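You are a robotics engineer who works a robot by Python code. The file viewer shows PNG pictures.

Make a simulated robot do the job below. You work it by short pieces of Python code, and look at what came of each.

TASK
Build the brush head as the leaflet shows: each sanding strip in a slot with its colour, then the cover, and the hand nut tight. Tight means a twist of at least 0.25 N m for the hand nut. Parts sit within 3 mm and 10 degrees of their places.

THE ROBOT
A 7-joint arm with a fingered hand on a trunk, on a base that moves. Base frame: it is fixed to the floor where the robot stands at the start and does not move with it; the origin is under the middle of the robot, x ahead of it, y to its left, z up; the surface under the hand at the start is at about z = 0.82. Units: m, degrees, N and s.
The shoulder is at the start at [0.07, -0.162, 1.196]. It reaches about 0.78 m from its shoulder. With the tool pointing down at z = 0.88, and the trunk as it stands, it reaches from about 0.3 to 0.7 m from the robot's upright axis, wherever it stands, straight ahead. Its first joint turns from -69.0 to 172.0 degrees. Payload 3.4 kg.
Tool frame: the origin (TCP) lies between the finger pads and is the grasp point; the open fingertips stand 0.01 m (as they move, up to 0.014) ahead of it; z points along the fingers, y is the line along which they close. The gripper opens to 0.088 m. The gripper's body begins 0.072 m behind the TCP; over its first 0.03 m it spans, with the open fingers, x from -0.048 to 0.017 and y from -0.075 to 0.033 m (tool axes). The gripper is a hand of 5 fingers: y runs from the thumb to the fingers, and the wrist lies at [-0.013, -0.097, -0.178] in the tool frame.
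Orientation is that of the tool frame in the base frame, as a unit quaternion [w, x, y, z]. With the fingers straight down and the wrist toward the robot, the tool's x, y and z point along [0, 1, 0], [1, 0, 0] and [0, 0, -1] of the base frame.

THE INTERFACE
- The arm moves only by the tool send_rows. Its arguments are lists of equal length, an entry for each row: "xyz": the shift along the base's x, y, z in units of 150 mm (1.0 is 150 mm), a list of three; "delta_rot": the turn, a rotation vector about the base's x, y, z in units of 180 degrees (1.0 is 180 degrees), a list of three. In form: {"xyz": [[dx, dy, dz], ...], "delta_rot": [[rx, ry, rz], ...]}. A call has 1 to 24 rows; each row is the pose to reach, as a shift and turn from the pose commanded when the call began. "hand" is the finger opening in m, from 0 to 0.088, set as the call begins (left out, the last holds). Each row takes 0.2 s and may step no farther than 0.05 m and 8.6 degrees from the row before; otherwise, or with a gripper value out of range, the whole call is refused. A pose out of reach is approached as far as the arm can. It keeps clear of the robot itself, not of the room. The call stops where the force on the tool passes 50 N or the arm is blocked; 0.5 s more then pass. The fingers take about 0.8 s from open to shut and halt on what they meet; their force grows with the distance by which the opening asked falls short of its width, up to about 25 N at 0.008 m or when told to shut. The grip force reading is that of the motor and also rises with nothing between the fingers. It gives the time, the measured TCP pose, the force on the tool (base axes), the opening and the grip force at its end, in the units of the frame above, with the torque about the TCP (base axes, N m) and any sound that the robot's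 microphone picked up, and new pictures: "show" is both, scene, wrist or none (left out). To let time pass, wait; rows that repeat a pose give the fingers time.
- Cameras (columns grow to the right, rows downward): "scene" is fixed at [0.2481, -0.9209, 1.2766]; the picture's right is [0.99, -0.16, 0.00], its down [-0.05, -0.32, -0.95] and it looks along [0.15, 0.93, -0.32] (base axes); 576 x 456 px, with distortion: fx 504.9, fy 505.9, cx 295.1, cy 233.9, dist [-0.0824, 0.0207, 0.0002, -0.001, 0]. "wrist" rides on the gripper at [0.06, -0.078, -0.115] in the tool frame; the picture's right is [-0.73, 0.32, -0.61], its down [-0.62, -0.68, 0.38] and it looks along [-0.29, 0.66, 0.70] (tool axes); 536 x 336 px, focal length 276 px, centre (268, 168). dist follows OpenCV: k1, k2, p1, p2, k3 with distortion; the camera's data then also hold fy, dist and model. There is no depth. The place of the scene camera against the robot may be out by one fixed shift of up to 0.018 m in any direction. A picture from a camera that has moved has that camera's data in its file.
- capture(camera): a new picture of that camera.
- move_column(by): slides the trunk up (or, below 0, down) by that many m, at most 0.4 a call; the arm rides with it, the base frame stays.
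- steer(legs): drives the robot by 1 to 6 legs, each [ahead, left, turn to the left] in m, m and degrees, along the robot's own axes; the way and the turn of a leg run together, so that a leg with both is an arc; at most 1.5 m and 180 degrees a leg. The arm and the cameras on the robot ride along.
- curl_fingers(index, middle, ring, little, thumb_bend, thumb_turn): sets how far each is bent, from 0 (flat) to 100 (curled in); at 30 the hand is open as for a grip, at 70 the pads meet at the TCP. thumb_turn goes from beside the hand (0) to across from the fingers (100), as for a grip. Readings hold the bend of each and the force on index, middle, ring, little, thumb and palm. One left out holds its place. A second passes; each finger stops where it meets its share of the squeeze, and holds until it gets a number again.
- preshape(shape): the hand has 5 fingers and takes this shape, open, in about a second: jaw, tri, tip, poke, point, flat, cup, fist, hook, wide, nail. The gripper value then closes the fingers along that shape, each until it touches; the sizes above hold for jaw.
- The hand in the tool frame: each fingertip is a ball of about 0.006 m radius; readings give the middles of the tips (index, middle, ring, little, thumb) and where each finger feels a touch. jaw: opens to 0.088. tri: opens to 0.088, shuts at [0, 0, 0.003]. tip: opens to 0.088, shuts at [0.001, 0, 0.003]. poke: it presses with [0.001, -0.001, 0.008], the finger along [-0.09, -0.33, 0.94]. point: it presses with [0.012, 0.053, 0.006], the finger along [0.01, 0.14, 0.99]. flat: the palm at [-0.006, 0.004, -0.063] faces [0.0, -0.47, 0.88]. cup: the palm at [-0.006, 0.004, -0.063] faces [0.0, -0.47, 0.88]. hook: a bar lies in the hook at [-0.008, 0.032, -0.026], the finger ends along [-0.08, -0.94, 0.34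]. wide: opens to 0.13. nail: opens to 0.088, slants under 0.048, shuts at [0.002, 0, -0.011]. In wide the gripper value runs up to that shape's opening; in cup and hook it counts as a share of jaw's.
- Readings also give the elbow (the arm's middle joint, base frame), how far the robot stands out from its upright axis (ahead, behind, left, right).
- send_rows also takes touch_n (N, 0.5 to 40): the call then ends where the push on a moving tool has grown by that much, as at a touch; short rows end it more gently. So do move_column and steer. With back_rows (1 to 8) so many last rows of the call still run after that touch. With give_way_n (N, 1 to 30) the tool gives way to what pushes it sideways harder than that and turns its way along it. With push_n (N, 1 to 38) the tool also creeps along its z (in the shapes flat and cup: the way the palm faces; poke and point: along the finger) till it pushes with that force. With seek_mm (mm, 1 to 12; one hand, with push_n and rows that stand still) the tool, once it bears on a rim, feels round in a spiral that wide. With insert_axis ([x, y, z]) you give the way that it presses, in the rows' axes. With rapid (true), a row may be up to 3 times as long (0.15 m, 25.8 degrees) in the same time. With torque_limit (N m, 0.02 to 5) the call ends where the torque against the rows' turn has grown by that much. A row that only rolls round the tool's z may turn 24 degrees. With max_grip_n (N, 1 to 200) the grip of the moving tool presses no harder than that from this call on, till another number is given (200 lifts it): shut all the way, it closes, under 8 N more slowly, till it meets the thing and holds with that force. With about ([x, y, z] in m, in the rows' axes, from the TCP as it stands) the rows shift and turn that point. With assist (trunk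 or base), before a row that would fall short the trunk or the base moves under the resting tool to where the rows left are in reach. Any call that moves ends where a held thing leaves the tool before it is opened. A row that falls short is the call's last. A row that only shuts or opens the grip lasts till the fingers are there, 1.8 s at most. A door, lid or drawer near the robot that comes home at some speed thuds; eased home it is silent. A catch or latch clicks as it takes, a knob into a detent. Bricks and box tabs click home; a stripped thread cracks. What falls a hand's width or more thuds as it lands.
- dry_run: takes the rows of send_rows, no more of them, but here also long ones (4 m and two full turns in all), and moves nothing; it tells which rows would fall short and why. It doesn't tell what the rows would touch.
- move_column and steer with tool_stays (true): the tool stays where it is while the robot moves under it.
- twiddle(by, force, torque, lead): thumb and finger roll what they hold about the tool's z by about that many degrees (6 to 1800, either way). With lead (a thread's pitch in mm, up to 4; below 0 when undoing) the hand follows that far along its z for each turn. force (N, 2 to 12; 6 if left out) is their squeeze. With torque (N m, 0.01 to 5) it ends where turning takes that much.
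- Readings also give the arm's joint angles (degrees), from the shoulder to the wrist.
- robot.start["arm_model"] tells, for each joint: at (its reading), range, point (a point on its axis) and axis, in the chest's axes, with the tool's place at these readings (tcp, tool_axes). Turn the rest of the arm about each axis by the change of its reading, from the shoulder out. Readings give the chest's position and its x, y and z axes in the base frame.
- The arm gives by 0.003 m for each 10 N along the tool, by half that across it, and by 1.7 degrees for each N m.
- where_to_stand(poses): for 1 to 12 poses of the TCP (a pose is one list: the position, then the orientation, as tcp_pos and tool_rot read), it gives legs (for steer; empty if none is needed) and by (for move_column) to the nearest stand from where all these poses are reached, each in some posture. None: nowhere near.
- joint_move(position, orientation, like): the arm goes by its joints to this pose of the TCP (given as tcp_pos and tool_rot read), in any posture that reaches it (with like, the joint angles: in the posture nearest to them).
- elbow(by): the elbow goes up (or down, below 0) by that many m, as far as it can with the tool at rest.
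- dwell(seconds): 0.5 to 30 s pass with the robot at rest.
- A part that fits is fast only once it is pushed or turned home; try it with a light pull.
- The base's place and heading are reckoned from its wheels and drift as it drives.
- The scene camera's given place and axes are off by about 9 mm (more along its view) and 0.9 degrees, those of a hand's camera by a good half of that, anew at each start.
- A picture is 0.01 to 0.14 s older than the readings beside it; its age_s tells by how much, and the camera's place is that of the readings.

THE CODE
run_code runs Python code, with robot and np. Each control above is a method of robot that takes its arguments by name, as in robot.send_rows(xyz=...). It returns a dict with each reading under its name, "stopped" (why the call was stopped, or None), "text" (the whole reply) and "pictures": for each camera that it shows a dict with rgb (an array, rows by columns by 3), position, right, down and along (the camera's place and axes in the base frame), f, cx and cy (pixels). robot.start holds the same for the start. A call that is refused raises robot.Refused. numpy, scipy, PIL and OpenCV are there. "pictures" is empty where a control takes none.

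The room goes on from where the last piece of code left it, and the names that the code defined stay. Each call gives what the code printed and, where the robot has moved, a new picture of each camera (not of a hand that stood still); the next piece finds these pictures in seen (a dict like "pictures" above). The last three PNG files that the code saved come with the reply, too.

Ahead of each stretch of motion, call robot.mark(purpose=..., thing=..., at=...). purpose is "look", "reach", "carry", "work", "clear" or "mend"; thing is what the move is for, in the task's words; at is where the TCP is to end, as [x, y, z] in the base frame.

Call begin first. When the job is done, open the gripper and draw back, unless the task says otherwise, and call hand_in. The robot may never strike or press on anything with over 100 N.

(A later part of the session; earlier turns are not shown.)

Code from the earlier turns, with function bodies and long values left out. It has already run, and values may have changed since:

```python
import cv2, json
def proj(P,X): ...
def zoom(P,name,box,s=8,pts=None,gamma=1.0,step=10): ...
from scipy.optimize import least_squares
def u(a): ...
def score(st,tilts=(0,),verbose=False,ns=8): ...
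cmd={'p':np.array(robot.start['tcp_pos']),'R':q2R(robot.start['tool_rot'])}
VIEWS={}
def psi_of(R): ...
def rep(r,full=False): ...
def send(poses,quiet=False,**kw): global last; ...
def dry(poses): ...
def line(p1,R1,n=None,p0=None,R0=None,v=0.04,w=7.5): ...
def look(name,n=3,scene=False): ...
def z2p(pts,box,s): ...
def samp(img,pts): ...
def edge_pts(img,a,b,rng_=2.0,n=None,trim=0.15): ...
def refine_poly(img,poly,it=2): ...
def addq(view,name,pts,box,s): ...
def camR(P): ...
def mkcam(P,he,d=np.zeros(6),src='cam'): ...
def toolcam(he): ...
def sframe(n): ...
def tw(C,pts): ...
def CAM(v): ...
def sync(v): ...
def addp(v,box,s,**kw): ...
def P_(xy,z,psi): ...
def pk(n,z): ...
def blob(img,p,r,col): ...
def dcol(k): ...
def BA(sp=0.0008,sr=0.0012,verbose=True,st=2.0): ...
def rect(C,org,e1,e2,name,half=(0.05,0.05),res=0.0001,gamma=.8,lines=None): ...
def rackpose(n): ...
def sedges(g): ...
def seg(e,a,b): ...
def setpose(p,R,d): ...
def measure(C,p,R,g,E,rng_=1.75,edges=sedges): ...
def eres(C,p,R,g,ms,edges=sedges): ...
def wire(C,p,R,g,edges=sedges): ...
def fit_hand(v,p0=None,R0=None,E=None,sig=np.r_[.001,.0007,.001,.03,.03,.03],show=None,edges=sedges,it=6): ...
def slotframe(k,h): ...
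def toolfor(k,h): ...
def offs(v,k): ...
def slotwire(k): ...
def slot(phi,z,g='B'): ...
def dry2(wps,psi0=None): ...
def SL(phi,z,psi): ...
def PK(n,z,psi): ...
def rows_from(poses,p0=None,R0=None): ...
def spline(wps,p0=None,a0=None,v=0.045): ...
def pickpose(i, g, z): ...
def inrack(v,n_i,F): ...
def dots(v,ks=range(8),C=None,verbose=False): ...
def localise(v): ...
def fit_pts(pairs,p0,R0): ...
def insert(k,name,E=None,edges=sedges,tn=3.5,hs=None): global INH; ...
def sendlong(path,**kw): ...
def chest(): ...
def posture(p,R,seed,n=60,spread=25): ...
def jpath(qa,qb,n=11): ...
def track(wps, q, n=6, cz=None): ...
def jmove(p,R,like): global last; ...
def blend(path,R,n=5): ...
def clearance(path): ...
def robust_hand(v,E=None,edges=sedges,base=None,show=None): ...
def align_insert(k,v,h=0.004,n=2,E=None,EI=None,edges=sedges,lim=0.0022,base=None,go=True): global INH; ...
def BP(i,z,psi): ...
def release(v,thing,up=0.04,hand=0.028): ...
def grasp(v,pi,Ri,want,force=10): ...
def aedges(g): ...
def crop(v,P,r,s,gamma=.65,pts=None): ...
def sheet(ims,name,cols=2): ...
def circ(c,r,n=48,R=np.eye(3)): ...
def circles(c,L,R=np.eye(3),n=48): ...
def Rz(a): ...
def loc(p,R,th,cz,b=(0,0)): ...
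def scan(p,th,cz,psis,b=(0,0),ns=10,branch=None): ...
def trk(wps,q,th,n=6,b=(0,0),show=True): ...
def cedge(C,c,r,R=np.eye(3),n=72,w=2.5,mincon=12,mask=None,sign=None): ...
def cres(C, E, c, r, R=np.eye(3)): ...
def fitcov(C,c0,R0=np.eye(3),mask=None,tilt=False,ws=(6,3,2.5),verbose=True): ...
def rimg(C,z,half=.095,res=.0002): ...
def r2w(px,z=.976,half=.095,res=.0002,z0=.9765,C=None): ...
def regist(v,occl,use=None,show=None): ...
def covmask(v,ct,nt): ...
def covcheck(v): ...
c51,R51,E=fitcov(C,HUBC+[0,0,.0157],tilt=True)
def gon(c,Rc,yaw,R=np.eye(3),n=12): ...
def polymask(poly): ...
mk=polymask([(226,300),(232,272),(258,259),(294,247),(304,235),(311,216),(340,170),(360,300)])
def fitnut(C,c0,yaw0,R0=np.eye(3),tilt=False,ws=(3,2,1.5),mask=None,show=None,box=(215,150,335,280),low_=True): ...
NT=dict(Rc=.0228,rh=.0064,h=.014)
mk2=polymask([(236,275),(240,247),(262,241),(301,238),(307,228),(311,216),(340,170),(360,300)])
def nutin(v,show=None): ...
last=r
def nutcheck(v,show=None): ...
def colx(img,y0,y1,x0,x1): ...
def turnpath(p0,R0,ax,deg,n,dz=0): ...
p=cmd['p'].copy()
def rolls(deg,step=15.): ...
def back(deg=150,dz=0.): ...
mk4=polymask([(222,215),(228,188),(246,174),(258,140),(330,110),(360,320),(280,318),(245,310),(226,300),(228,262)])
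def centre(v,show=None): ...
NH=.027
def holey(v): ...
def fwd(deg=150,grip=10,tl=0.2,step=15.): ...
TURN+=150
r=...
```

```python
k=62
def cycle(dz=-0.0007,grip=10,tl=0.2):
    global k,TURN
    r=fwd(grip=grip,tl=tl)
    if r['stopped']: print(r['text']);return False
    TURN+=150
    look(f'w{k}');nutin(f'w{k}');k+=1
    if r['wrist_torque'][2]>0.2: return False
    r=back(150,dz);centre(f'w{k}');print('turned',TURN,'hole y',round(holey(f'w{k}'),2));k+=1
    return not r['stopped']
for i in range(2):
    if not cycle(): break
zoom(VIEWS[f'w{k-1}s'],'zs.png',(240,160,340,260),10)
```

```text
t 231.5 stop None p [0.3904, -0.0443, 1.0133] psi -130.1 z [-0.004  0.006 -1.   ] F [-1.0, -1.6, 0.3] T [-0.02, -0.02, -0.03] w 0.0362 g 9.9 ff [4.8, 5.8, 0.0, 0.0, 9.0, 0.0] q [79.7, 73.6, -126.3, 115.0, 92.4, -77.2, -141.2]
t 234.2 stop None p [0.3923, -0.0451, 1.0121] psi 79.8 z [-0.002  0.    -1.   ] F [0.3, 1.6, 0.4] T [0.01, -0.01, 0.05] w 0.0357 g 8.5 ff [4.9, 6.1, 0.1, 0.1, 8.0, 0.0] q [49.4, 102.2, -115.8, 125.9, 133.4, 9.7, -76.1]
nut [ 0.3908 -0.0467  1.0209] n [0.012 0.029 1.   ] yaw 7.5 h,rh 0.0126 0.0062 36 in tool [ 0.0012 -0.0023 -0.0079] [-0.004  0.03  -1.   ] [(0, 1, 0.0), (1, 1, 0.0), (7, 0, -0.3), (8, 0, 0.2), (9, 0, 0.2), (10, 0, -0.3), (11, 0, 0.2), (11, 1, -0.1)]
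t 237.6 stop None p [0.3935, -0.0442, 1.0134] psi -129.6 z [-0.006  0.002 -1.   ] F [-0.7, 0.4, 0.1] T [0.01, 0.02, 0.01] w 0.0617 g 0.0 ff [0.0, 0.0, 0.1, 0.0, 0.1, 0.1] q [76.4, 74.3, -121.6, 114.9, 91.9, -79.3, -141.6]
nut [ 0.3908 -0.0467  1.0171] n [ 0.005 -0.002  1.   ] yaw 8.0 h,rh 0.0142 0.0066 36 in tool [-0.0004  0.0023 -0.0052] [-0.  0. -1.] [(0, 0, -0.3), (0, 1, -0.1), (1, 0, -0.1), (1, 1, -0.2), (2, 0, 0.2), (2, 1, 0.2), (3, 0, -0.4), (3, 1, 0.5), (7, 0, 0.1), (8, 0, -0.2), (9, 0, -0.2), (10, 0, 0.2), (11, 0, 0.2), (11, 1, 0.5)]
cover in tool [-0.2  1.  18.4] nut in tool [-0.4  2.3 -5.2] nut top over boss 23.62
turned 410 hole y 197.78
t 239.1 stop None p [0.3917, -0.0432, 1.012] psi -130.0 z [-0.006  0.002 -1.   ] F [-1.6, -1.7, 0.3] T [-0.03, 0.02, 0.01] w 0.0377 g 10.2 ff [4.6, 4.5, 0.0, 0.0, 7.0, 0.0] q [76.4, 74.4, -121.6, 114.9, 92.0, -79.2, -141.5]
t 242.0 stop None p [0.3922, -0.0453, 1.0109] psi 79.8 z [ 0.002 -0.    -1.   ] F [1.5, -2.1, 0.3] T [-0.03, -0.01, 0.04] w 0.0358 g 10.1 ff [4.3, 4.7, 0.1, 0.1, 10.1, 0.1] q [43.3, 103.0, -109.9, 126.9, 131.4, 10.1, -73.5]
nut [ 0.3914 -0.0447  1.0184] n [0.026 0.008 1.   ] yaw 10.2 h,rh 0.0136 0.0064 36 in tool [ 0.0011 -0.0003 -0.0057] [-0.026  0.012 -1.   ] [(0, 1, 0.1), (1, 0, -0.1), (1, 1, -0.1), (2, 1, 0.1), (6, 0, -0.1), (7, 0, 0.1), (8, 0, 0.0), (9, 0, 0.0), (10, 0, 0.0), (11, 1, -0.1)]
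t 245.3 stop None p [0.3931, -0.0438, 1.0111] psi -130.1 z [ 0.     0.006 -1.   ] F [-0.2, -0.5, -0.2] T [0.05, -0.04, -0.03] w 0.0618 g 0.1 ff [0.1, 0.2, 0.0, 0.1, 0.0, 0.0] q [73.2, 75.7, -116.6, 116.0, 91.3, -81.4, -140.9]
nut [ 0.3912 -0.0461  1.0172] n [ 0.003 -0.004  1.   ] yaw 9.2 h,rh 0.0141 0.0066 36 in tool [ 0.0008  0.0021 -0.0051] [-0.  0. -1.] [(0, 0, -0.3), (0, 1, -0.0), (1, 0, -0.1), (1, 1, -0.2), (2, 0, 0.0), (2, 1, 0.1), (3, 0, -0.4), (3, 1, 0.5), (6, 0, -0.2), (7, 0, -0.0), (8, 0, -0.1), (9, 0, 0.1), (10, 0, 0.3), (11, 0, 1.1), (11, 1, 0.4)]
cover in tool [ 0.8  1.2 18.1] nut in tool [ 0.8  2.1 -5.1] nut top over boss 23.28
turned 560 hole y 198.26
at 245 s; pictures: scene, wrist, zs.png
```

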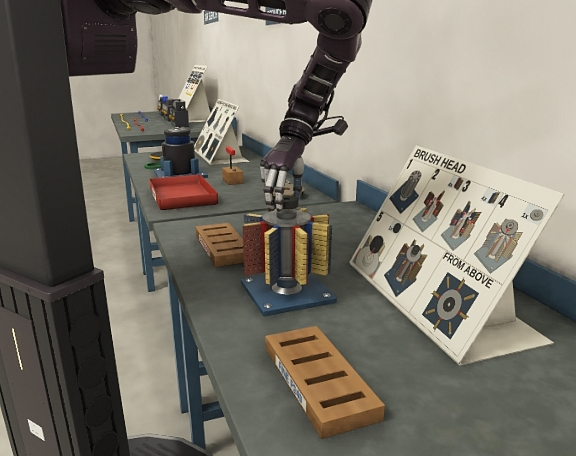

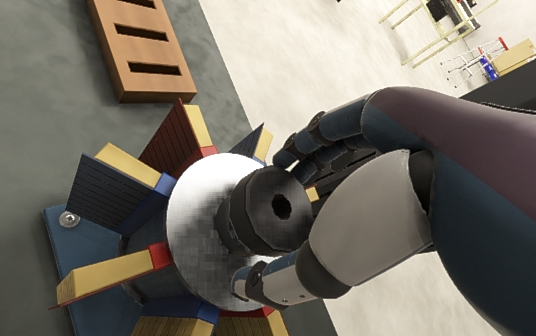

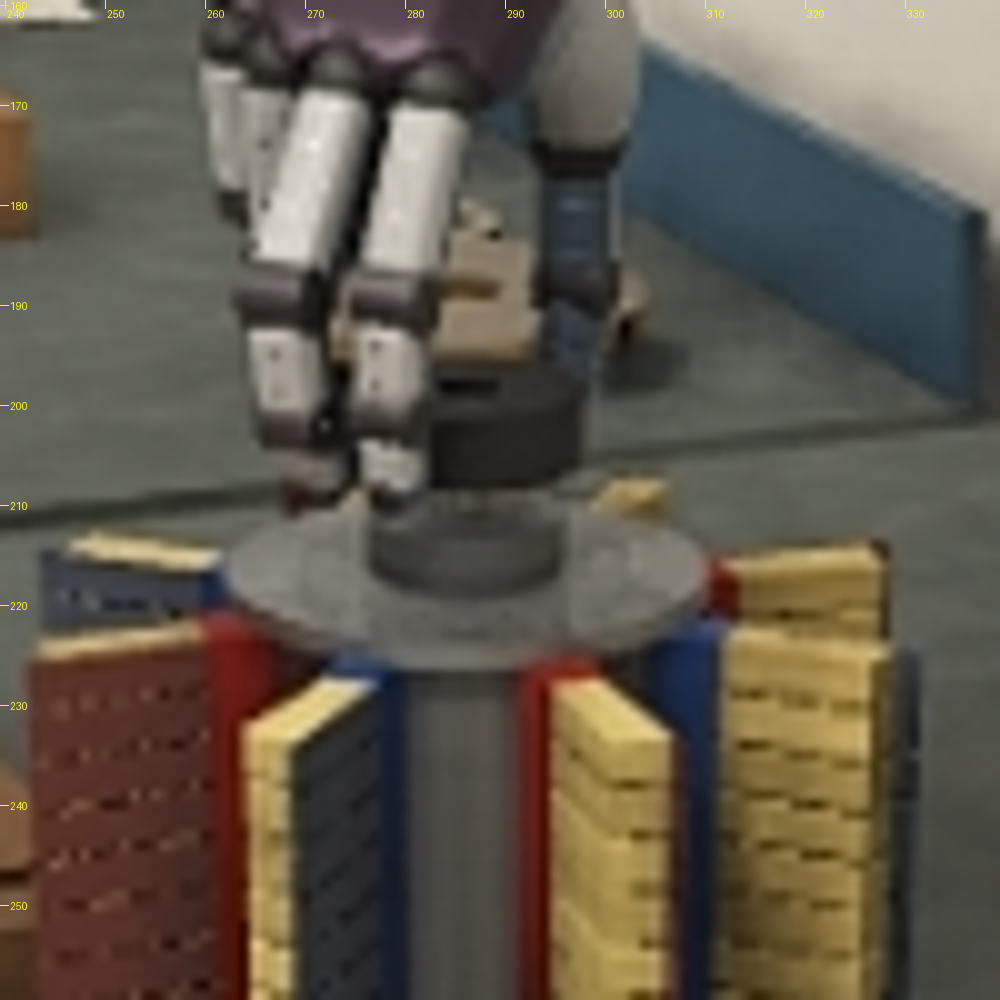

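```python
def back(deg=150,dz=0.,dxy=(0,0)):
    p=cmd['p']+[dxy[0],dxy[1],dz];robot.mark(purpose='work',thing='hand nut',at=p.tolist())
    path=[(p,cmd['R'])]+[(p,Rr) for _,Rr in rolls(deg,17.)]
    return send(path,hand=0.060)
def cycle(dz=-0.0008,grip=10,tl=0.2,deg=150,dxy=(0,0)):
    global k,TURN
    r=fwd(deg,grip=grip,tl=tl)
    if r['stopped']: print(r['text']);return False
    TURN+=deg
    if r['wrist_torque'][2]>0.13: return False
    r=back(150,dz,dxy);centre(f'w{k}');print('turned',TURN,'hole y',round(holey(f'w{k}'),2));k+=1
    return not r['stopped']
ok=cycle(deg=158,dxy=(-.001,-.0012))
for i in range(2):
    if not ok: break
    ok=cycle()
look('wx',scene=True);zoom(VIEWS['wxs'],'zs.png',(240,160,340,260),10)
```

```text
t 246.9 stop None p [0.3914, -0.043, 1.0115] psi -130.1 z [ 0.     0.006 -1.   ] F [-0.8, -0.5, -0.1] T [0.0, -0.01, 0.01] w 0.0384 g 10.0 ff [4.7, 3.7, 0.0, 0.1, 7.3, 0.1] q [73.2, 75.8, -116.6, 116.2, 91.4, -81.3, -140.6]
t 249.8 stop None p [0.3931, -0.0457, 1.0108] psi 71.6 z [ 0.004 -0.001 -1.   ] F [1.8, -2.2, -0.8] T [-0.03, -0.01, 0.04] w 0.0357 g 10.5 ff [5.4, 3.7, 0.0, 0.0, 9.4, 0.1] q [35.7, 103.7, -104.6, 130.5, 136.9, 18.4, -72.5]
t 252.4 stop None p [0.3906, -0.0449, 1.0107] psi -137.6 z [ 0.004  0.005 -1.   ] F [0.9, 0.0, 0.5] T [0.02, 0.03, -0.01] w 0.0617 g 0.1 ff [0.1, 0.0, 0.0, 0.1, 0.0, 0.0] q [72.9, 78.4, -114.3, 116.1, 94.8, -80.8, -137.5]
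nut [ 0.393  -0.045   1.0225] n [-0.004 -0.004  1.   ] yaw -9.0 h,rh 0.0159 0.0066 8 in tool [ 0.0021 -0.0023 -0.011 ] [-0.  0. -1.] [(0, 0, -0.3), (0, 1, 0.6), (1, 0, -0.2), (1, 1, 0.3), (2, 0, 0.4), (2, 1, -0.5), (3, 0, 1.0), (3, 1, -0.4), (9, 0, 0.4), (10, 0, -0.1), (11, 0, -0.1)]
cover in tool [ 0.8 -0.2 17.7] nut in tool [  2.1  -2.3 -11. ] nut top over boss 28.77
turned 718 hole y 198.51
t 254.0 stop None p [0.3904, -0.0452, 1.0106] psi -137.9 z [ 0.005  0.006 -1.   ] F [-0.2, -0.6, -0.1] T [-0.02, -0.02, -0.02] w 0.0374 g 10.1 ff [3.9, 4.8, 0.0, 0.1, 8.0, 0.0] q [72.8, 78.5, -114.3, 116.1, 94.9, -80.6, -137.3]
t 256.8 stop None p [0.3919, -0.0448, 1.0106] psi 71.6 z [-0.004 -0.001 -1.   ] F [1.3, 2.8, 0.3] T [0.06, 0.02, 0.02] w 0.0361 g 9.8 ff [4.8, 6.6, 0.0, 0.1, 8.8, 0.0] q [35.9, 101.5, -106.2, 128.6, 134.3, 19.3, -70.0]
t 260.6 stop None p [0.3911, -0.0448, 1.009] psi -137.9 z [-0.004  0.006 -1.   ] F [0.2, 0.3, 0.1] T [0.01, 0.0, -0.03] w 0.0596 g 0.1 ff [0.1, 0.1, 0.1, 0.0, 0.0, 0.0] q [76.5, 76.5, -121.2, 114.2, 95.5, -77.0, -138.3]
nut [ 0.3937 -0.0451  1.0227] n [ 0.002 -0.007  1.   ] yaw -11.7 h,rh 0.0242 0.006 3 in tool [ 0.0025 -0.0045 -0.0132] [-0.  0. -1.] [(0, 0, -0.2), (0, 1, 0.1), (1, 0, -0.1), (3, 0, 0.2), (3, 1, -0.2), (8, 0, -0.5), (10, 0, -0.2), (11, 0, 0.6)]
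cover in tool [ 1.2 -1.5 16.3] nut in tool [  2.5  -4.5 -13.2] nut top over boss 29.44
turned 868 hole y 199.0
t 262.3 stop None p [0.391, -0.0451, 1.009] psi -138.3 z [ 0.001  0.006 -1.   ] F [0.1, -1.8, -0.2] T [0.02, -0.01, -0.06] w 0.0363 g 9.7 ff [4.7, 5.1, 0.1, 0.0, 9.1, 0.0] q [76.5, 76.6, -121.2, 114.2, 95.5, -77.0, -138.2]
t 265.0 stop None p [0.3916, -0.0441, 1.0098] psi 71.6 z [-0.002  0.002 -1.   ] F [0.2, 2.9, 0.6] T [0.04, -0.03, 0.04] w 0.0348 g 9.7 ff [6.1, 6.1, 0.0, 0.0, 8.1, 0.0] q [36.6, 102.7, -106.1, 129.5, 134.7, 18.6, -70.4]
t 268.6 stop None p [0.3909, -0.0448, 1.0095] psi -138.1 z [-0.     0.004 -1.   ] F [-0.5, -0.1, -0.3] T [0.0, 0.01, -0.01] w 0.0623 g 0.0 ff [0.1, 0.0, 0.1, 0.0, 0.0, 0.0] q [81.6, 77.0, -125.2, 115.5, 96.3, -77.5, -137.8]
nut [ 0.3926 -0.0461  1.0222] n [-0.001 -0.006  1.   ] yaw -6.1 h,rh 0.0173 0.0069 3 in tool [ 0.0025 -0.0024 -0.0124] [-0.  0. -1.] [(0, 0, -0.2), (0, 1, 0.1), (1, 1, 0.0), (2, 1, 0.0), (3, 0, 0.3), (3, 1, -0.2), (8, 0, -0.2), (9, 0, 0.4), (10, 0, -0.3), (11, 0, 0.0)]
cover in tool [ 1.1 -0.9 16.6] nut in tool [  2.5  -2.4 -12.4] nut top over boss 28.98
turned 1018 hole y 199.25
at 269 s; pictures: scene, wrist, zs.png
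```

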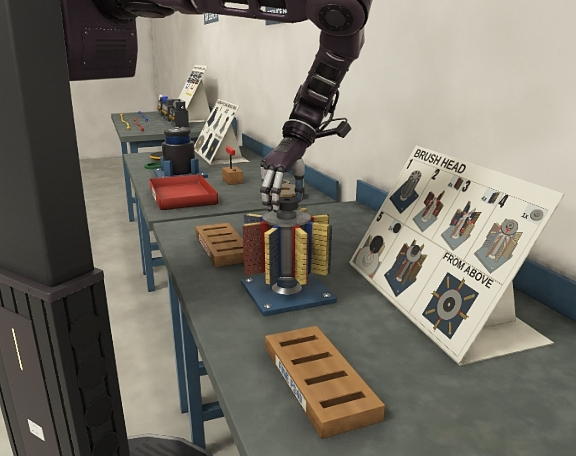

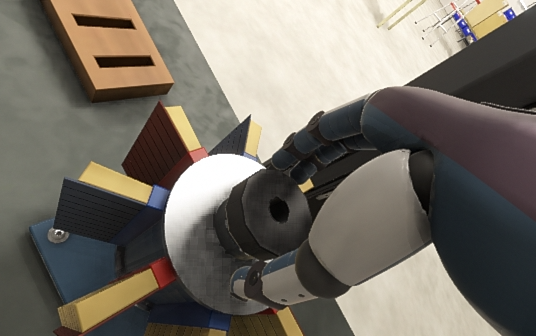

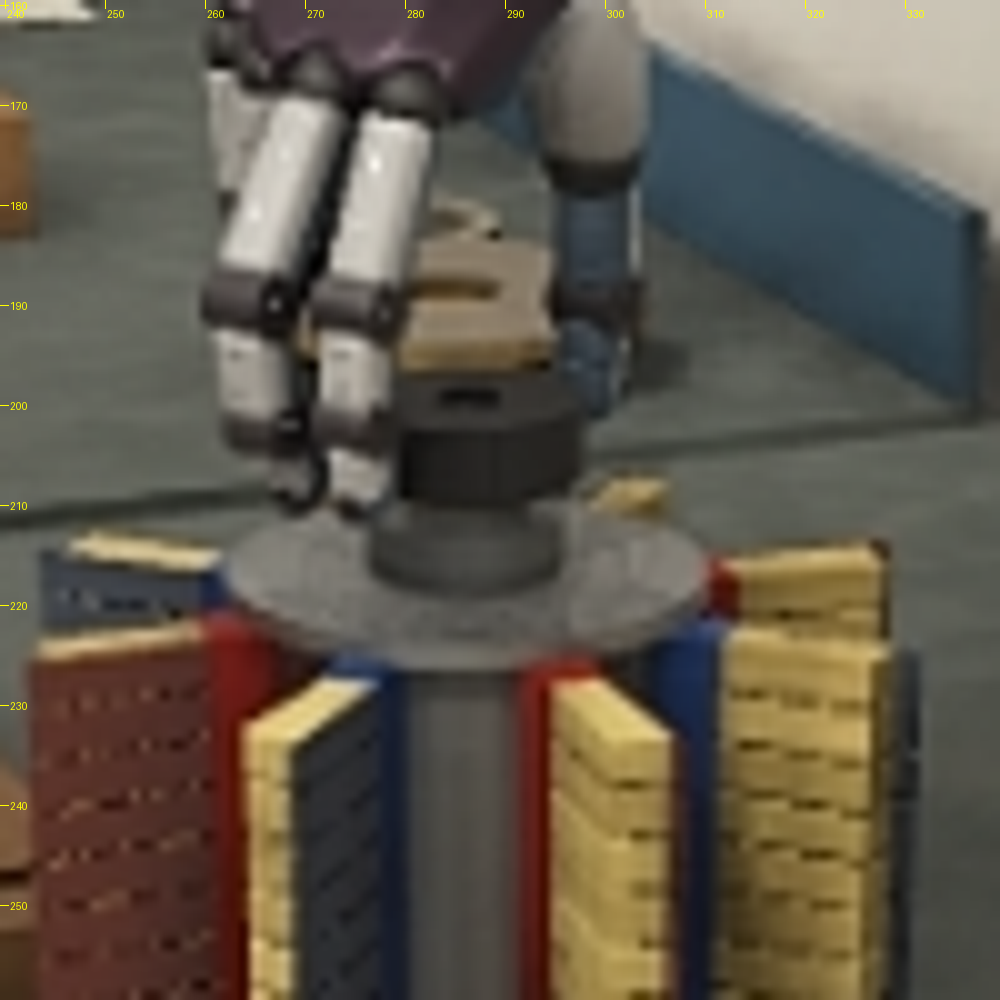

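```python
import io,contextlib
def centre(v,show=None,relook=True):
    if relook: look(v,scene=True)
    C=CAM(v)
    c,Rc,E=fitcov(C,c51,mask=mk4,ws=(6,3,2.5),verbose=False)
    ct=C['tR'].T@(c-C['tp']);Rb=C['tR']@np.diag([1,-1,-1.]);nh=max(.019,.0257-(TURN-110)*.00175/360)
    # start from the hole's middle, and find the yaw by the outline's contrast
    n0=np.r_[c[:2],c[2]+nh];e=cedge(C,n0,NT['rh'],w=4,sign=1,mincon=8);n0=least_squares(lambda y:cres(C,e,np.r_[y,n0[2]],NT['rh']),n0[:2],x_scale=1e-3,loss='soft_l1').x;n0=np.r_[n0,c[2]+nh]
    g=cv2.GaussianBlur(C['rgb'].astype(np.float32),(0,0),.7);gm=np.sqrt(sum(cv2.Sobel(g,-1,*d)**2 for d in((1,0),(0,1))));sc=[]
    for yw in range(0,30):
        s=[]
        for dz,ii in ((0,range(12)),(-NT['h'],(0,1,2))):
            G=proj(C,gon(n0+[0,0,dz],NT['Rc'],yw,Rb))
            for i in ii:
                P=G[i]+np.linspace(0,1,10)[:,None]*(G[(i+1)%12]-G[i]);s.append(np.sqrt(samp(gm,P[mk(P)]).mean(-1)).sum() if mk(P).any() else 0)
        sc.append(sum(s))
    with contextlib.redirect_stdout(io.StringIO()): n,Rn,yw=fitnut(C,n0,int(np.argmax(sc)),Rb,mask=mk,show=show,ws=(2,1.5))
    nt=C['tR'].T@(n-C['tp'])
    print(v,'cover in tool',(ct*1000).round(1),'nut in tool',(nt*1000).round(1),'yaw %.1f'%yw,'nut top over boss %.2f'%((n[2]-c[2])*1000))
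    return c,n,C
_=centre(f'w{k-1}','zn.png',relook=False)
ok=True
for i in range(3):
    if not ok: break
    ok=cycle(dz=-0.0006)
print(last['text'])
look('wx',scene=True);zoom(VIEWS['wxs'],'zs.png',(240,160,340,260),10);zoom(VIEWS['wx'],'zw.png',(150,130,340,320),5,gamma=.7)
```

```text
w68 cover in tool [ 1.1 -0.9 16.6] nut in tool [ 1.1 -0.1 -4.6] yaw 22.7 nut top over boss 21.18
t 270.1 stop None p [0.3911, -0.044, 1.0102] psi -138.1 z [-0.001  0.007 -1.   ] F [-0.9, -0.8, -0.6] T [-0.03, 0.01, 0.02] w 0.0378 g 7.3 ff [3.4, 3.4, 0.0, 0.0, 4.8, 0.0] q [81.5, 76.9, -125.2, 115.5, 96.3, -77.4, -137.9]
t 273.1 stop None p [0.394, -0.0449, 1.0084] psi 71.9 z [ 0.006 -0.003 -1.   ] F [3.5, 1.9, 1.0] T [0.04, -0.05, 0.07] w 0.0345 g 10.6 ff [6.0, 5.8, 0.0, 0.0, 8.5, 0.0] q [31.7, 102.9, -101.6, 130.1, 134.8, 19.4, -70.3]
t 277.1 stop None p [0.3916, -0.0451, 1.0098] psi -138.1 z [ 0.002  0.005 -1.   ] F [-0.1, -0.5, 0.8] T [-0.01, 0.06, -0.02] w 0.0612 g 0.1 ff [0.0, 0.0, 0.1, 0.1, 0.0, 0.0] q [81.9, 77.7, -124.9, 116.1, 96.0, -78.1, -137.7]
w69 cover in tool [-0.  -1.5 16.2] nut in tool [-0.1 -0.7 -4.1] yaw 20.7 nut top over boss 20.25
turned 1168 hole y 199.62
t 279.1 stop None p [0.3902, -0.0442, 1.0094] psi -138.3 z [ 0.003  0.003 -1.   ] F [0.3, 0.3, -0.5] T [0.0, 0.01, 0.02] w 0.0359 g 10.3 ff [4.4, 5.3, 0.0, 0.1, 9.4, 0.1] q [82.0, 77.7, -124.9, 116.2, 96.2, -78.2, -137.5]
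t 282.1 stop None p [0.3929, -0.0453, 1.0097] psi 72.1 z [ 0.002  0.002 -1.   ] F [1.0, 1.9, 0.0] T [0.0, 0.02, 0.0] w 0.0365 g 10.3 ff [5.4, 5.8, 0.0, 0.0, 9.3, 0.1] q [27.1, 102.2, -98.1, 129.5, 131.2, 20.0, -66.2]
t 285.9 stop None p [0.3904, -0.0455, 1.0077] psi -137.9 z [ 0.003  0.003 -1.   ] F [-0.1, -1.3, -0.7] T [0.02, 0.01, 0.02] w 0.0607 g 0.1 ff [0.0, 0.1, 0.0, 0.1, 0.0, 0.0] q [66.9, 78.3, -108.6, 115.4, 93.8, -81.1, -137.3]
w70 cover in tool [ 0.5 -1.6 14.6] nut in tool [ 0.7 -1.  -5.4] yaw 22.9 nut top over boss 19.91
turned 1318 hole y 199.93
t 287.2 stop None p [0.3912, -0.0447, 1.0089] psi -138.1 z [ 0.003  0.001 -1.   ] F [-0.1, 0.1, 0.3] T [0.05, 0.01, -0.01] w 0.0389 g 9.9 ff [2.5, 2.2, 0.0, 0.1, 4.4, 0.0] q [67.0, 78.3, -108.5, 115.4, 94.0, -81.2, -137.3]
t 290.0 stop None p [0.3917, -0.0444, 1.0067] psi 71.8 z [-0.002  0.002 -1.   ] F [1.3, 2.9, 1.0] T [0.02, 0.0, 0.07] w 0.036 g 9.8 ff [5.7, 5.8, 0.0, 0.1, 8.0, 0.0] q [39.7, 103.0, -108.5, 129.8, 136.9, 17.9, -73.2]
t 293.2 stop None p [0.39, -0.0434, 1.0078] psi -137.6 z [ 0.001  0.006 -1.   ] F [0.0, -0.5, -0.7] T [-0.01, 0.0, 0.01] w 0.0601 g 0.0 ff [0.0, 0.0, 0.0, 0.0, 0.0, 0.0] q [69.6, 77.7, -111.9, 115.0, 94.4, -80.3, -137.8]
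w71 cover in tool [ 1.5 -0.9 13.9] nut in tool [ 1.3  0.2 -4.8] yaw -4.4 nut top over boss 18.72
turned 1468 hole y 200.36
time_s: 293.2
tcp_pos: [0.39, -0.0434, 1.0078]
tool_rot: [-0.003, 0.915, -0.404, -0.001]
contact_force: [0.0, -0.5, -0.7]
wrist_torque: [-0.01, 0.0, 0.01]
gripper_width: 0.0601
grip_force: 0.0
shape: tri
bend: [42.0, 43.0, 95.0, 96.0, 44.0, 99.0]
finger forces: [0.0, 0.0, 0.0, 0.0, 0.0, 0.0]
fingertips: [[0.007, 0.0362, 0.0043], [-0.0065, 0.0353, 0.0036], [-0.0211, -0.0065, -0.0472], [-0.0304, -0.0075, -0.0527], [0.0004, -0.0369, 0.0014]]
joint angles: [69.6, 77.7, -111.9, 115.0, 94.4, -80.3, -137.8]
elbow: [0.4477, -0.1782, 1.3457]
joints allow a turn about the tool's z of: [200.0, -40.0]
trunk travel left (down, up): [-0.87, 0.07]
robot x, y, heading: [-0.0011, -0.003, 50.3]
stands out: [0.374, 0.261, 0.261, 0.528]
chest position: [0.0033, -0.0017, 1.3862]
chest axes: [[0.6419, 0.7668, -0.0001], [-0.7668, 0.6419, 0.0022], [0.0018, -0.0014, 1.0]]
at 293 s; pictures: scene, wrist, zn.png, zs.png, zw.png
```

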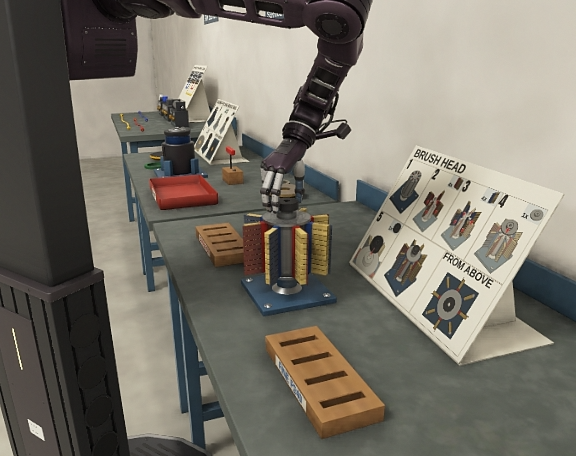

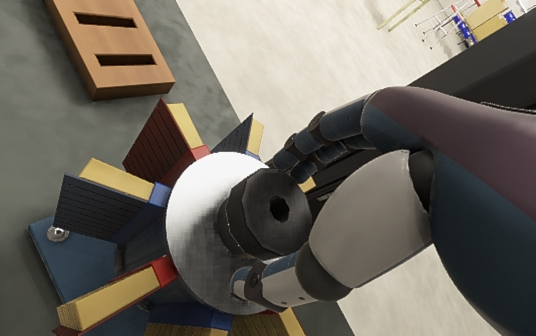

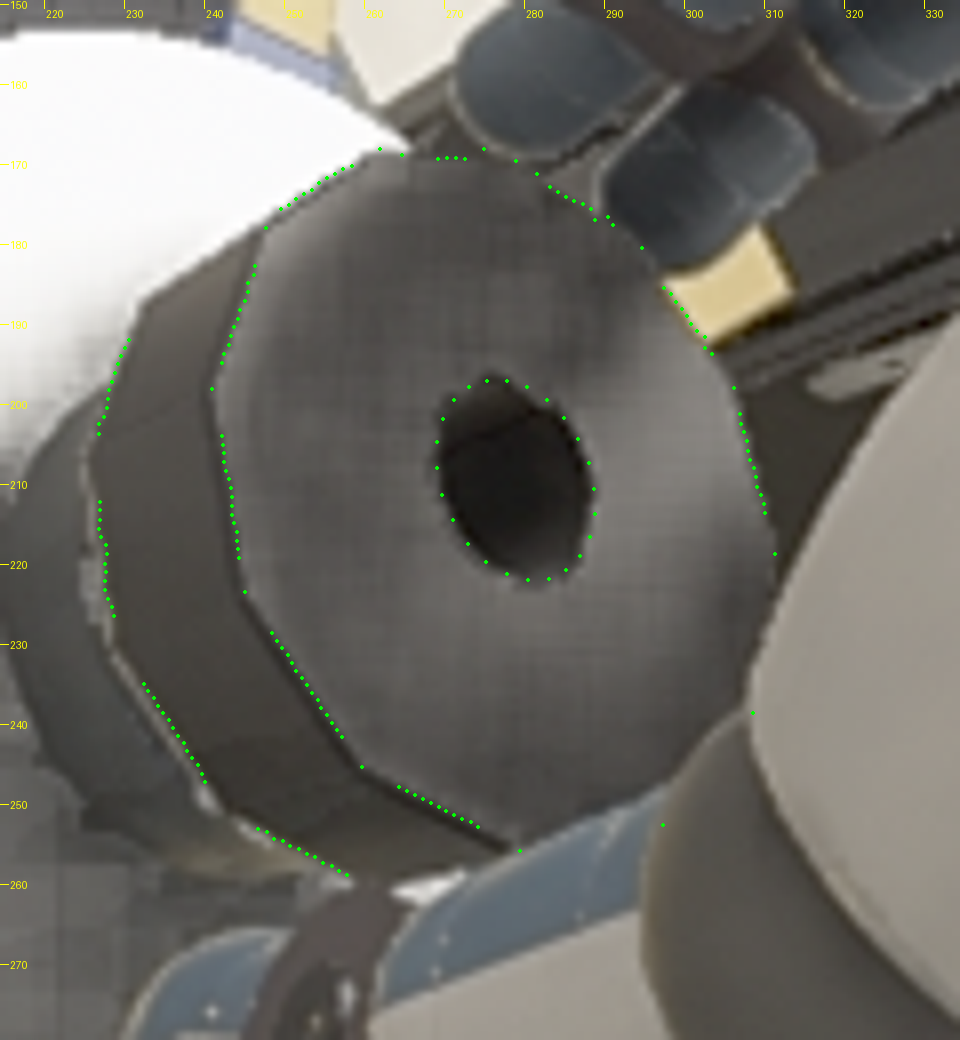

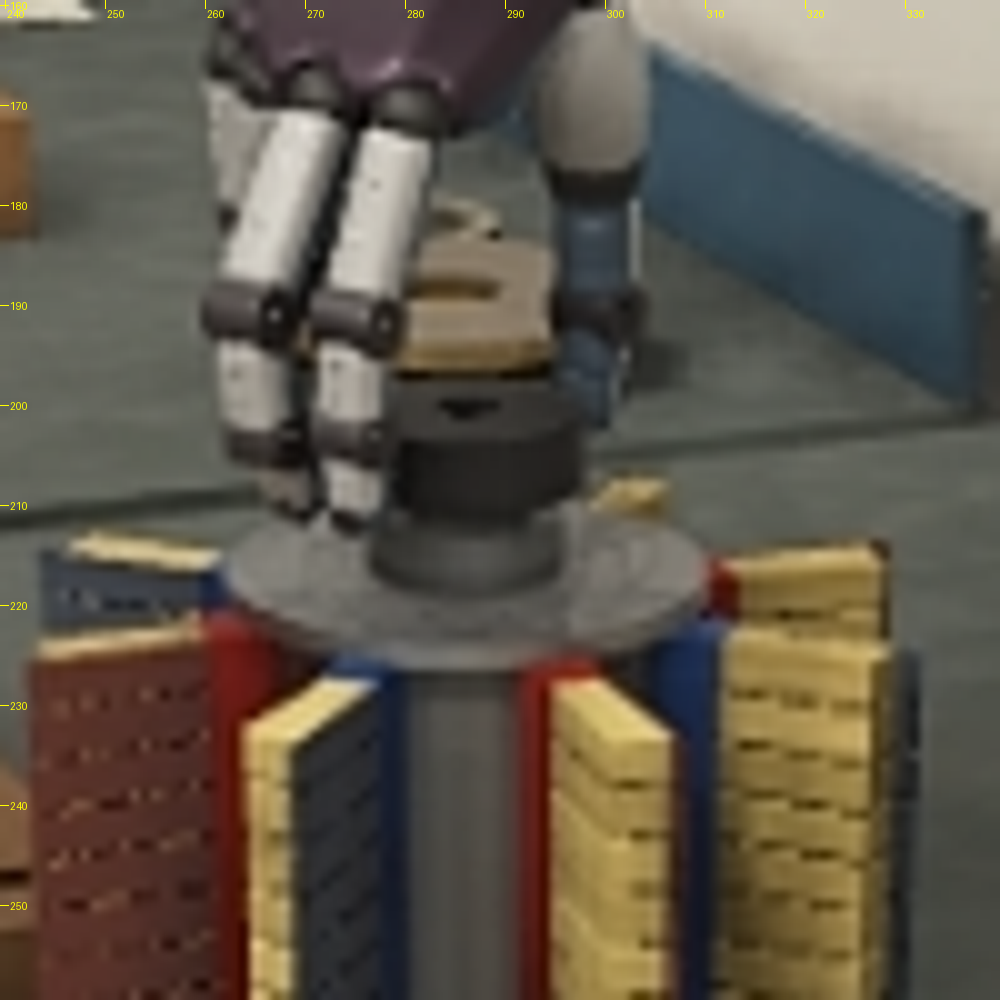

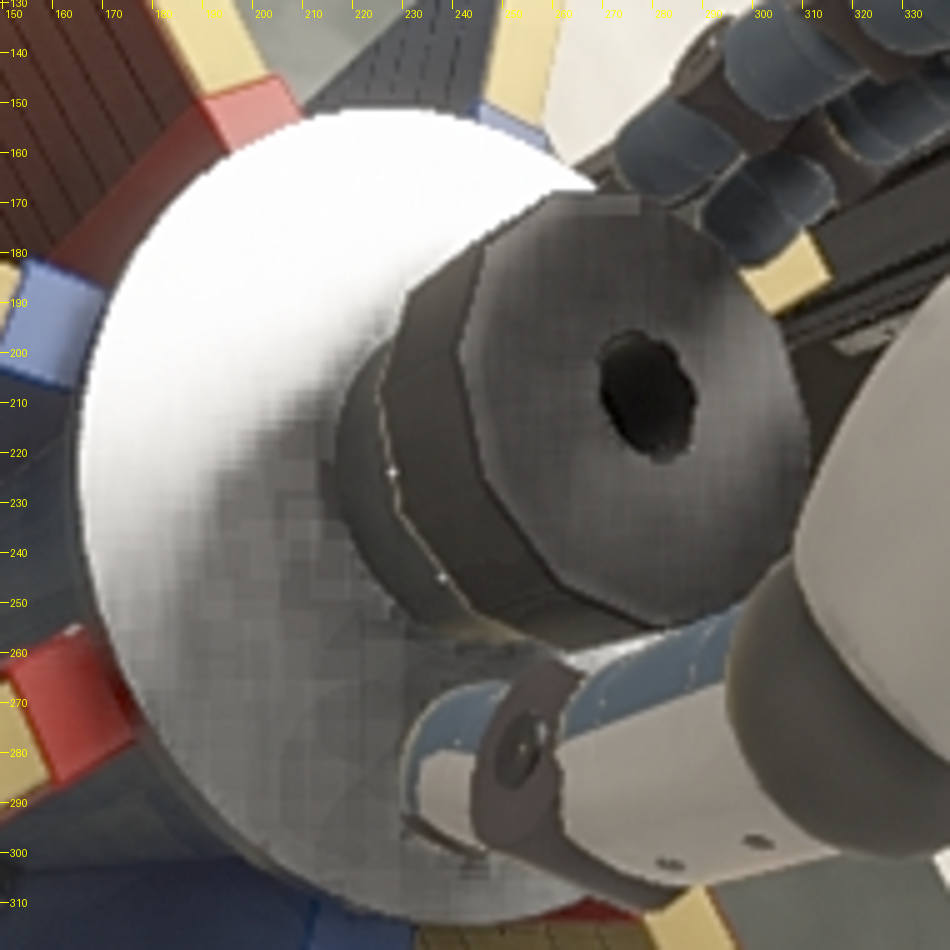

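```python
r=fwd(150,grip=16,tl=0.25,step=10.)
print(r['text'])
look('w72',scene=True);zoom(VIEWS['w72s'],'zs.png',(240,160,340,260),10);zoom(VIEWS['w72'],'zw.png',(150,130,340,320),5,gamma=.7)
```

```text
t 295.2 stop None p [0.3895, -0.0429, 1.008] psi -138.0 z [-0.001  0.003 -1.   ] F [-1.8, 0.2, -0.7] T [0.04, -0.01, -0.02] w 0.0341 g 16.1 ff [7.4, 8.7, 0.1, 0.0, 14.8, 0.1] q [69.6, 77.7, -111.9, 115.0, 94.5, -80.2, -137.5]
t 297.1 stop stopped in row 6: the torque grew by the amount asked; the commanded pose is now the measured one p [0.3915, -0.0438, 1.0083] psi 174.4 z [ 0.003 -0.    -1.   ] F [-0.5, 2.7, 0.4] T [-0.01, -0.04, 0.3] w 0.0329 g 15.6 ff [9.3, 7.8, 0.1, 0.1, 18.1, 0.0] q [64.0, 87.9, -108.0, 110.0, 113.4, -61.2, -120.1]
time_s: 297.1
tcp_pos: [0.3915, -0.0438, 1.0083]
tool_rot: [0.001, -0.672, 0.741, -0.001]
contact_force: [-0.5, 2.7, 0.4]
wrist_torque: [-0.01, -0.04, 0.3]
gripper_width: 0.0329
grip_force: 15.6
shape: tri
bend: [54.0, 56.0, 100.0, 100.0, 60.0, 100.0]
finger forces: [9.3, 7.8, 0.1, 0.1, 18.1, 0.0]
fingertips: [[0.0073, 0.023, 0.0029], [-0.008, 0.022, 0.003], [-0.0205, -0.0033, -0.055], [-0.0311, -0.0042, -0.059], [-0.002, -0.0257, 0.0018]]
touch: [[0.0067, 0.0197, 0.0034], [-0.0057, 0.0192, 0.0031], -, -, [-0.0002, -0.0227, 0.002]]
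joint angles: [64.0, 87.9, -108.0, 110.0, 113.4, -61.2, -120.1]
elbow: [0.4254, -0.2237, 1.363]
joints allow a turn about the tool's z of: [150.0, -90.0]
trunk travel left (down, up): [-0.873, 0.067]
robot x, y, heading: [-0.0011, -0.003, 50.3]
stands out: [0.328, 0.261, 0.261, 0.532]
chest position: [0.0026, -0.0003, 1.3868]
chest axes: [[0.6419, 0.7668, -0.0008], [-0.7668, 0.6419, 0.0018], [0.0019, -0.0006, 1.0]]
stopped in row 6: the torque grew by the amount asked; the commanded pose is now the measured one
at 297 s; pictures: scene, wrist, zs.png, zw.png
```

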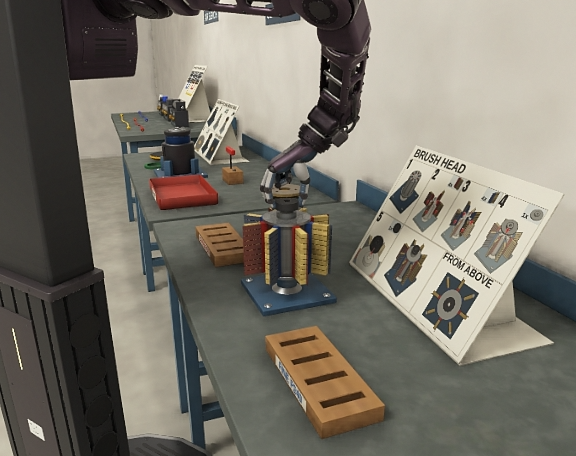

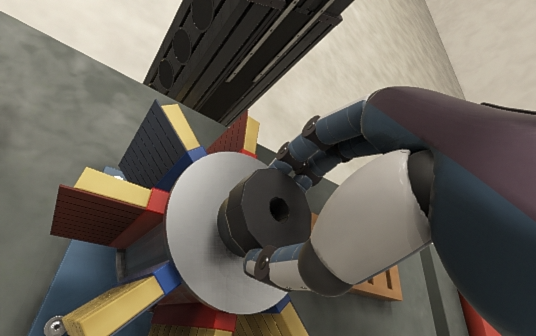

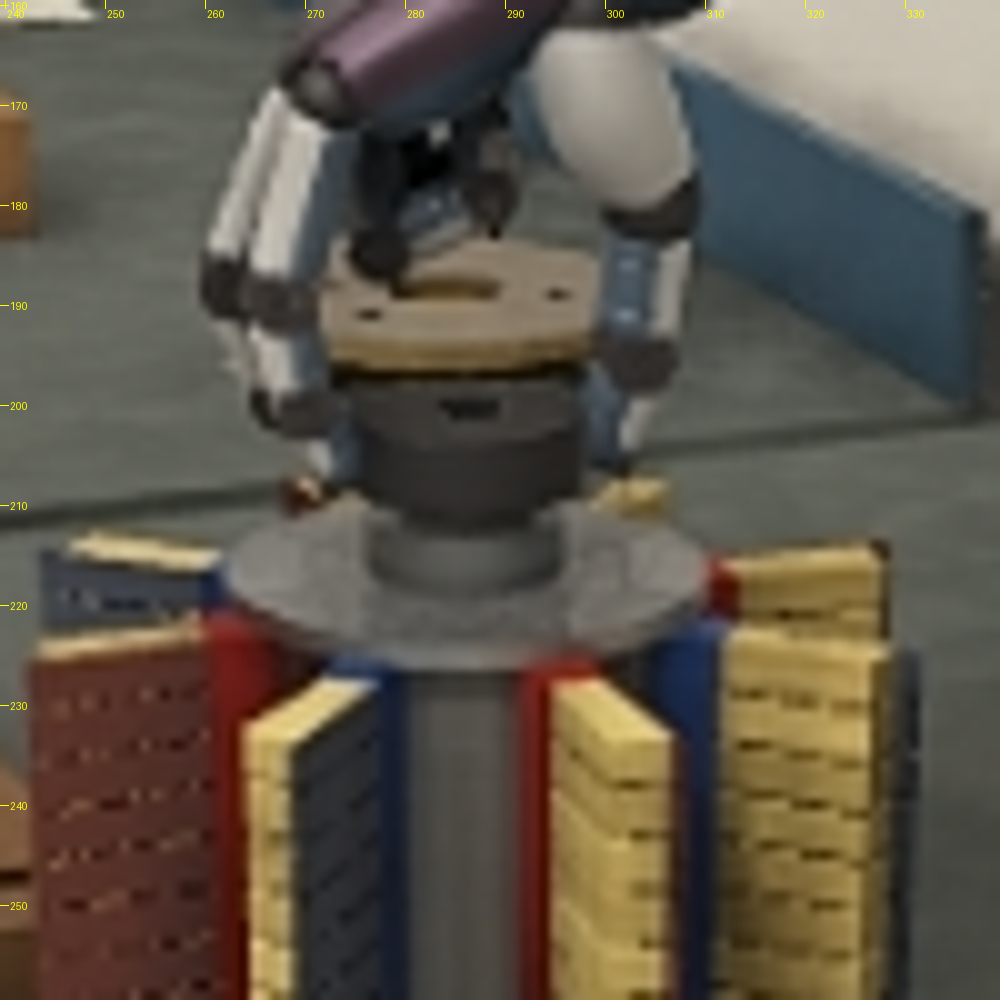

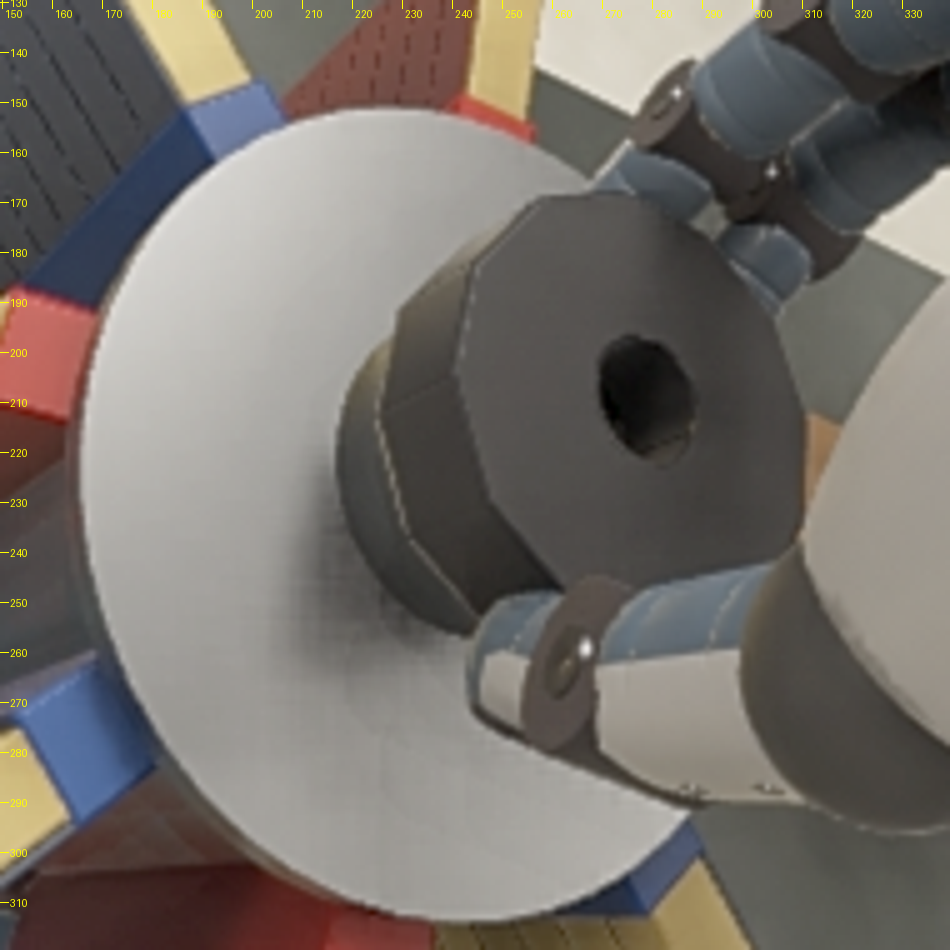

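```python
robot.mark(purpose='work',thing='hand nut',at=cmd['p'].tolist())
r=send([(cmd['p'].copy(),Rz(-2.5*i)@cmd['R']) for i in range(1,11)],torque_limit=0.1,max_grip_n=20)
print(r['text'])
look('w73',scene=True)
for v in ('w72','w73'):
    C=CAM(v);Rb=C['tR']@np.diag([1,-1,-1.]);n,Rn,yw=fitnut(C,C['tp']+C['tR']@[.0012,0,-.0046],0,Rb,mask=mk2);print(v,'psi',psi_of(C['tR']),'nut yaw in room',(psi_of(C['tR'])+yw))
```

```text
t 298.7 stop stopped in row 4: the torque grew by the amount asked; the commanded pose is now the measured one p [0.3924, -0.0424, 1.0067] psi 166.9 z [ 0.002  0.001 -1.   ] F [0.2, 1.5, 0.3] T [0.02, -0.05, 0.32] w 0.0314 g 19.9 ff [12.2, 9.0, 0.1, 0.1, 20.7, 0.0] q [62.9, 89.5, -107.8, 109.9, 116.3, -57.5, -117.3]
time_s: 298.7
tcp_pos: [0.3924, -0.0424, 1.0067]
tool_rot: [0.001, -0.622, 0.783, 0.0]
contact_force: [0.2, 1.5, 0.3]
wrist_torque: [0.02, -0.05, 0.32]
gripper_width: 0.0314
grip_force: 19.9
shape: tri
bend: [54.0, 56.0, 100.0, 100.0, 60.0, 100.0]
finger forces: [12.2, 9.0, 0.1, 0.1, 20.7, 0.0]
fingertips: [[0.0073, 0.023, 0.0029], [-0.0076, 0.0214, 0.0026], [-0.0205, -0.0033, -0.055], [-0.0311, -0.0042, -0.059], [-0.0008, -0.0255, 0.002]]
touch: [[0.0064, 0.0206, 0.0032], [-0.0059, 0.0196, 0.0024], -, -, [0.001, -0.023, 0.0018]]
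joint angles: [62.9, 89.5, -107.8, 109.9, 116.3, -57.5, -117.3]
elbow: [0.4185, -0.2294, 1.3649]
joints allow a turn about the tool's z of: [150.0, -100.0]
trunk travel left (down, up): [-0.873, 0.067]
robot x, y, heading: [-0.0011, -0.003, 50.3]
stands out: [0.32, 0.261, 0.261, 0.532]
chest position: [0.0024, -0.0008, 1.3869]
chest axes: [[0.642, 0.7667, -0.0004], [-0.7667, 0.642, 0.002], [0.0018, -0.0009, 1.0]]
stopped in row 4: the torque grew by the amount asked; the commanded pose is now the measured one
nut [ 0.3913 -0.046   1.0119] n [-0.004 -0.002  1.   ] yaw 1.5 h,rh 0.0136 0.0063 32 in tool [ 0.0019 -0.0005 -0.0054] [-0. -0. -1.] [(0, 0, -0.1), (0, 1, -0.0), (1, 0, -0.1), (1, 1, -0.1), (2, 0, 0.1), (2, 1, 0.3), (7, 0, -0.0), (8, 0, -0.2), (9, 0, -0.2), (10, 0, 0.0), (11, 0, 0.5), (11, 1, -0.0)]
w72 psi 174.48999613839868 nut yaw in room 175.9486408226469
nut [ 0.3912 -0.0456  1.0133] n [-0.001 -0.     1.   ] yaw -0.3 h,rh 0.0137 0.0064 35 in tool [ 0.0024 -0.0005 -0.0052] [ 0.  0. -1.] [(0, 0, 0.1), (0, 1, -0.1), (1, 0, -0.1), (1, 1, -0.1), (2, 0, -0.1), (2, 1, 0.2), (7, 0, 0.0), (8, 0, -0.1), (9, 0, -0.6), (10, 0, -0.0), (11, 0, 0.7), (11, 1, -0.1)]
w73 psi 166.90589369569173 nut yaw in room 166.6139531810384
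at 299 s; pictures: scene, wrist
```

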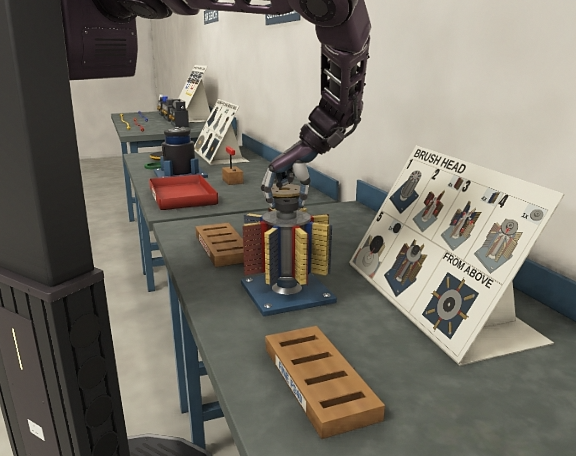

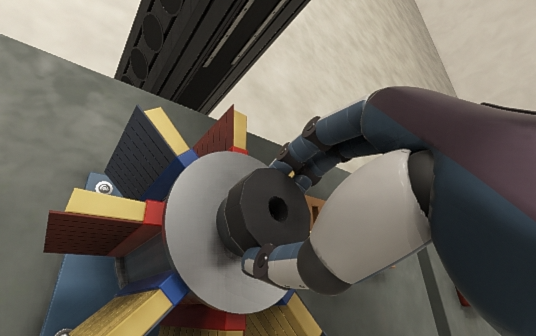

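```python
robot.mark(purpose='work',thing='hand nut',at=cmd['p'].tolist())
r=send([(cmd['p'].copy(),Rz(-3*i)@cmd['R']) for i in range(1,6)],torque_limit=0.14)
print(r['text'])
look('w74',scene=True)
for v in ('w74',):
    C=CAM(v);Rb=C['tR']@np.diag([1,-1,-1.]);n,Rn,yw=fitnut(C,C['tp']+C['tR']@[.002,0,-.005],0,Rb,mask=mk2);print(v,'psi',psi_of(C['tR']),'nut yaw in room',(psi_of(C['tR'])+yw))
```

```text
t 300.4 stop stopped in row 5: the torque grew by the amount asked; the commanded pose is now the measured one p [0.393, -0.0429, 1.0069] psi 157.2 z [ 0.003  0.007 -1.   ] F [0.9, 3.1, 0.4] T [-0.02, -0.01, 0.49] w 0.0318 g 20.0 ff [13.4, 9.5, 0.0, 0.0, 23.1, 0.0] q [61.5, 91.9, -107.9, 110.5, 119.7, -51.7, -114.2]
time_s: 300.4
tcp_pos: [0.393, -0.0429, 1.0069]
tool_rot: [0.003, -0.553, 0.833, 0.002]
contact_force: [0.9, 3.1, 0.4]
wrist_torque: [-0.02, -0.01, 0.49]
gripper_width: 0.0318
grip_force: 20.0
shape: tri
bend: [54.0, 56.0, 100.0, 100.0, 60.0, 100.0]
finger forces: [13.4, 9.5, 0.0, 0.0, 23.1, 0.0]
fingertips: [[0.0068, 0.0241, 0.0031], [-0.0076, 0.0214, 0.0026], [-0.0205, -0.0033, -0.055], [-0.0311, -0.0042, -0.059], [-0.0009, -0.0265, 0.0017]]
touch: [[0.0061, 0.0213, 0.0036], [-0.0062, 0.0187, 0.0028], -, -, [0.0006, -0.0231, 0.0026]]
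joint angles: [61.5, 91.9, -107.9, 110.5, 119.7, -51.7, -114.2]
elbow: [0.4117, -0.2427, 1.3697]
joints allow a turn about the tool's z of: [140.0, -110.0]
trunk travel left (down, up): [-0.873, 0.067]
robot x, y, heading: [-0.0011, -0.003, 50.3]
stands out: [0.305, 0.261, 0.261, 0.533]
chest position: [0.0024, -0.0015, 1.3877]
chest axes: [[0.642, 0.7667, -0.0003], [-0.7667, 0.642, 0.002], [0.0018, -0.001, 1.0]]
stopped in row 5: the torque grew by the amount asked; the commanded pose is now the measured one
nut [ 0.3911 -0.0459  1.0137] n [-0.004 -0.007  1.   ] yaw 0.8 h,rh 0.0137 0.0063 31 in tool [ 0.0025 -0.0004 -0.0055] [-0.  0. -1.] [(0, 0, 0.1), (0, 1, -0.1), (1, 0, -0.1), (1, 1, -0.1), (2, 0, -0.0), (2, 1, 0.2), (6, 0, 0.1), (7, 0, 0.1), (8, 0, -0.3), (9, 0, 0.6), (10, 0, -0.3), (11, 0, 0.4), (11, 1, 0.0)]
w74 psi 157.11807187005698 nut yaw in room 157.92213823470385
at 300 s; pictures: scene, wrist
```

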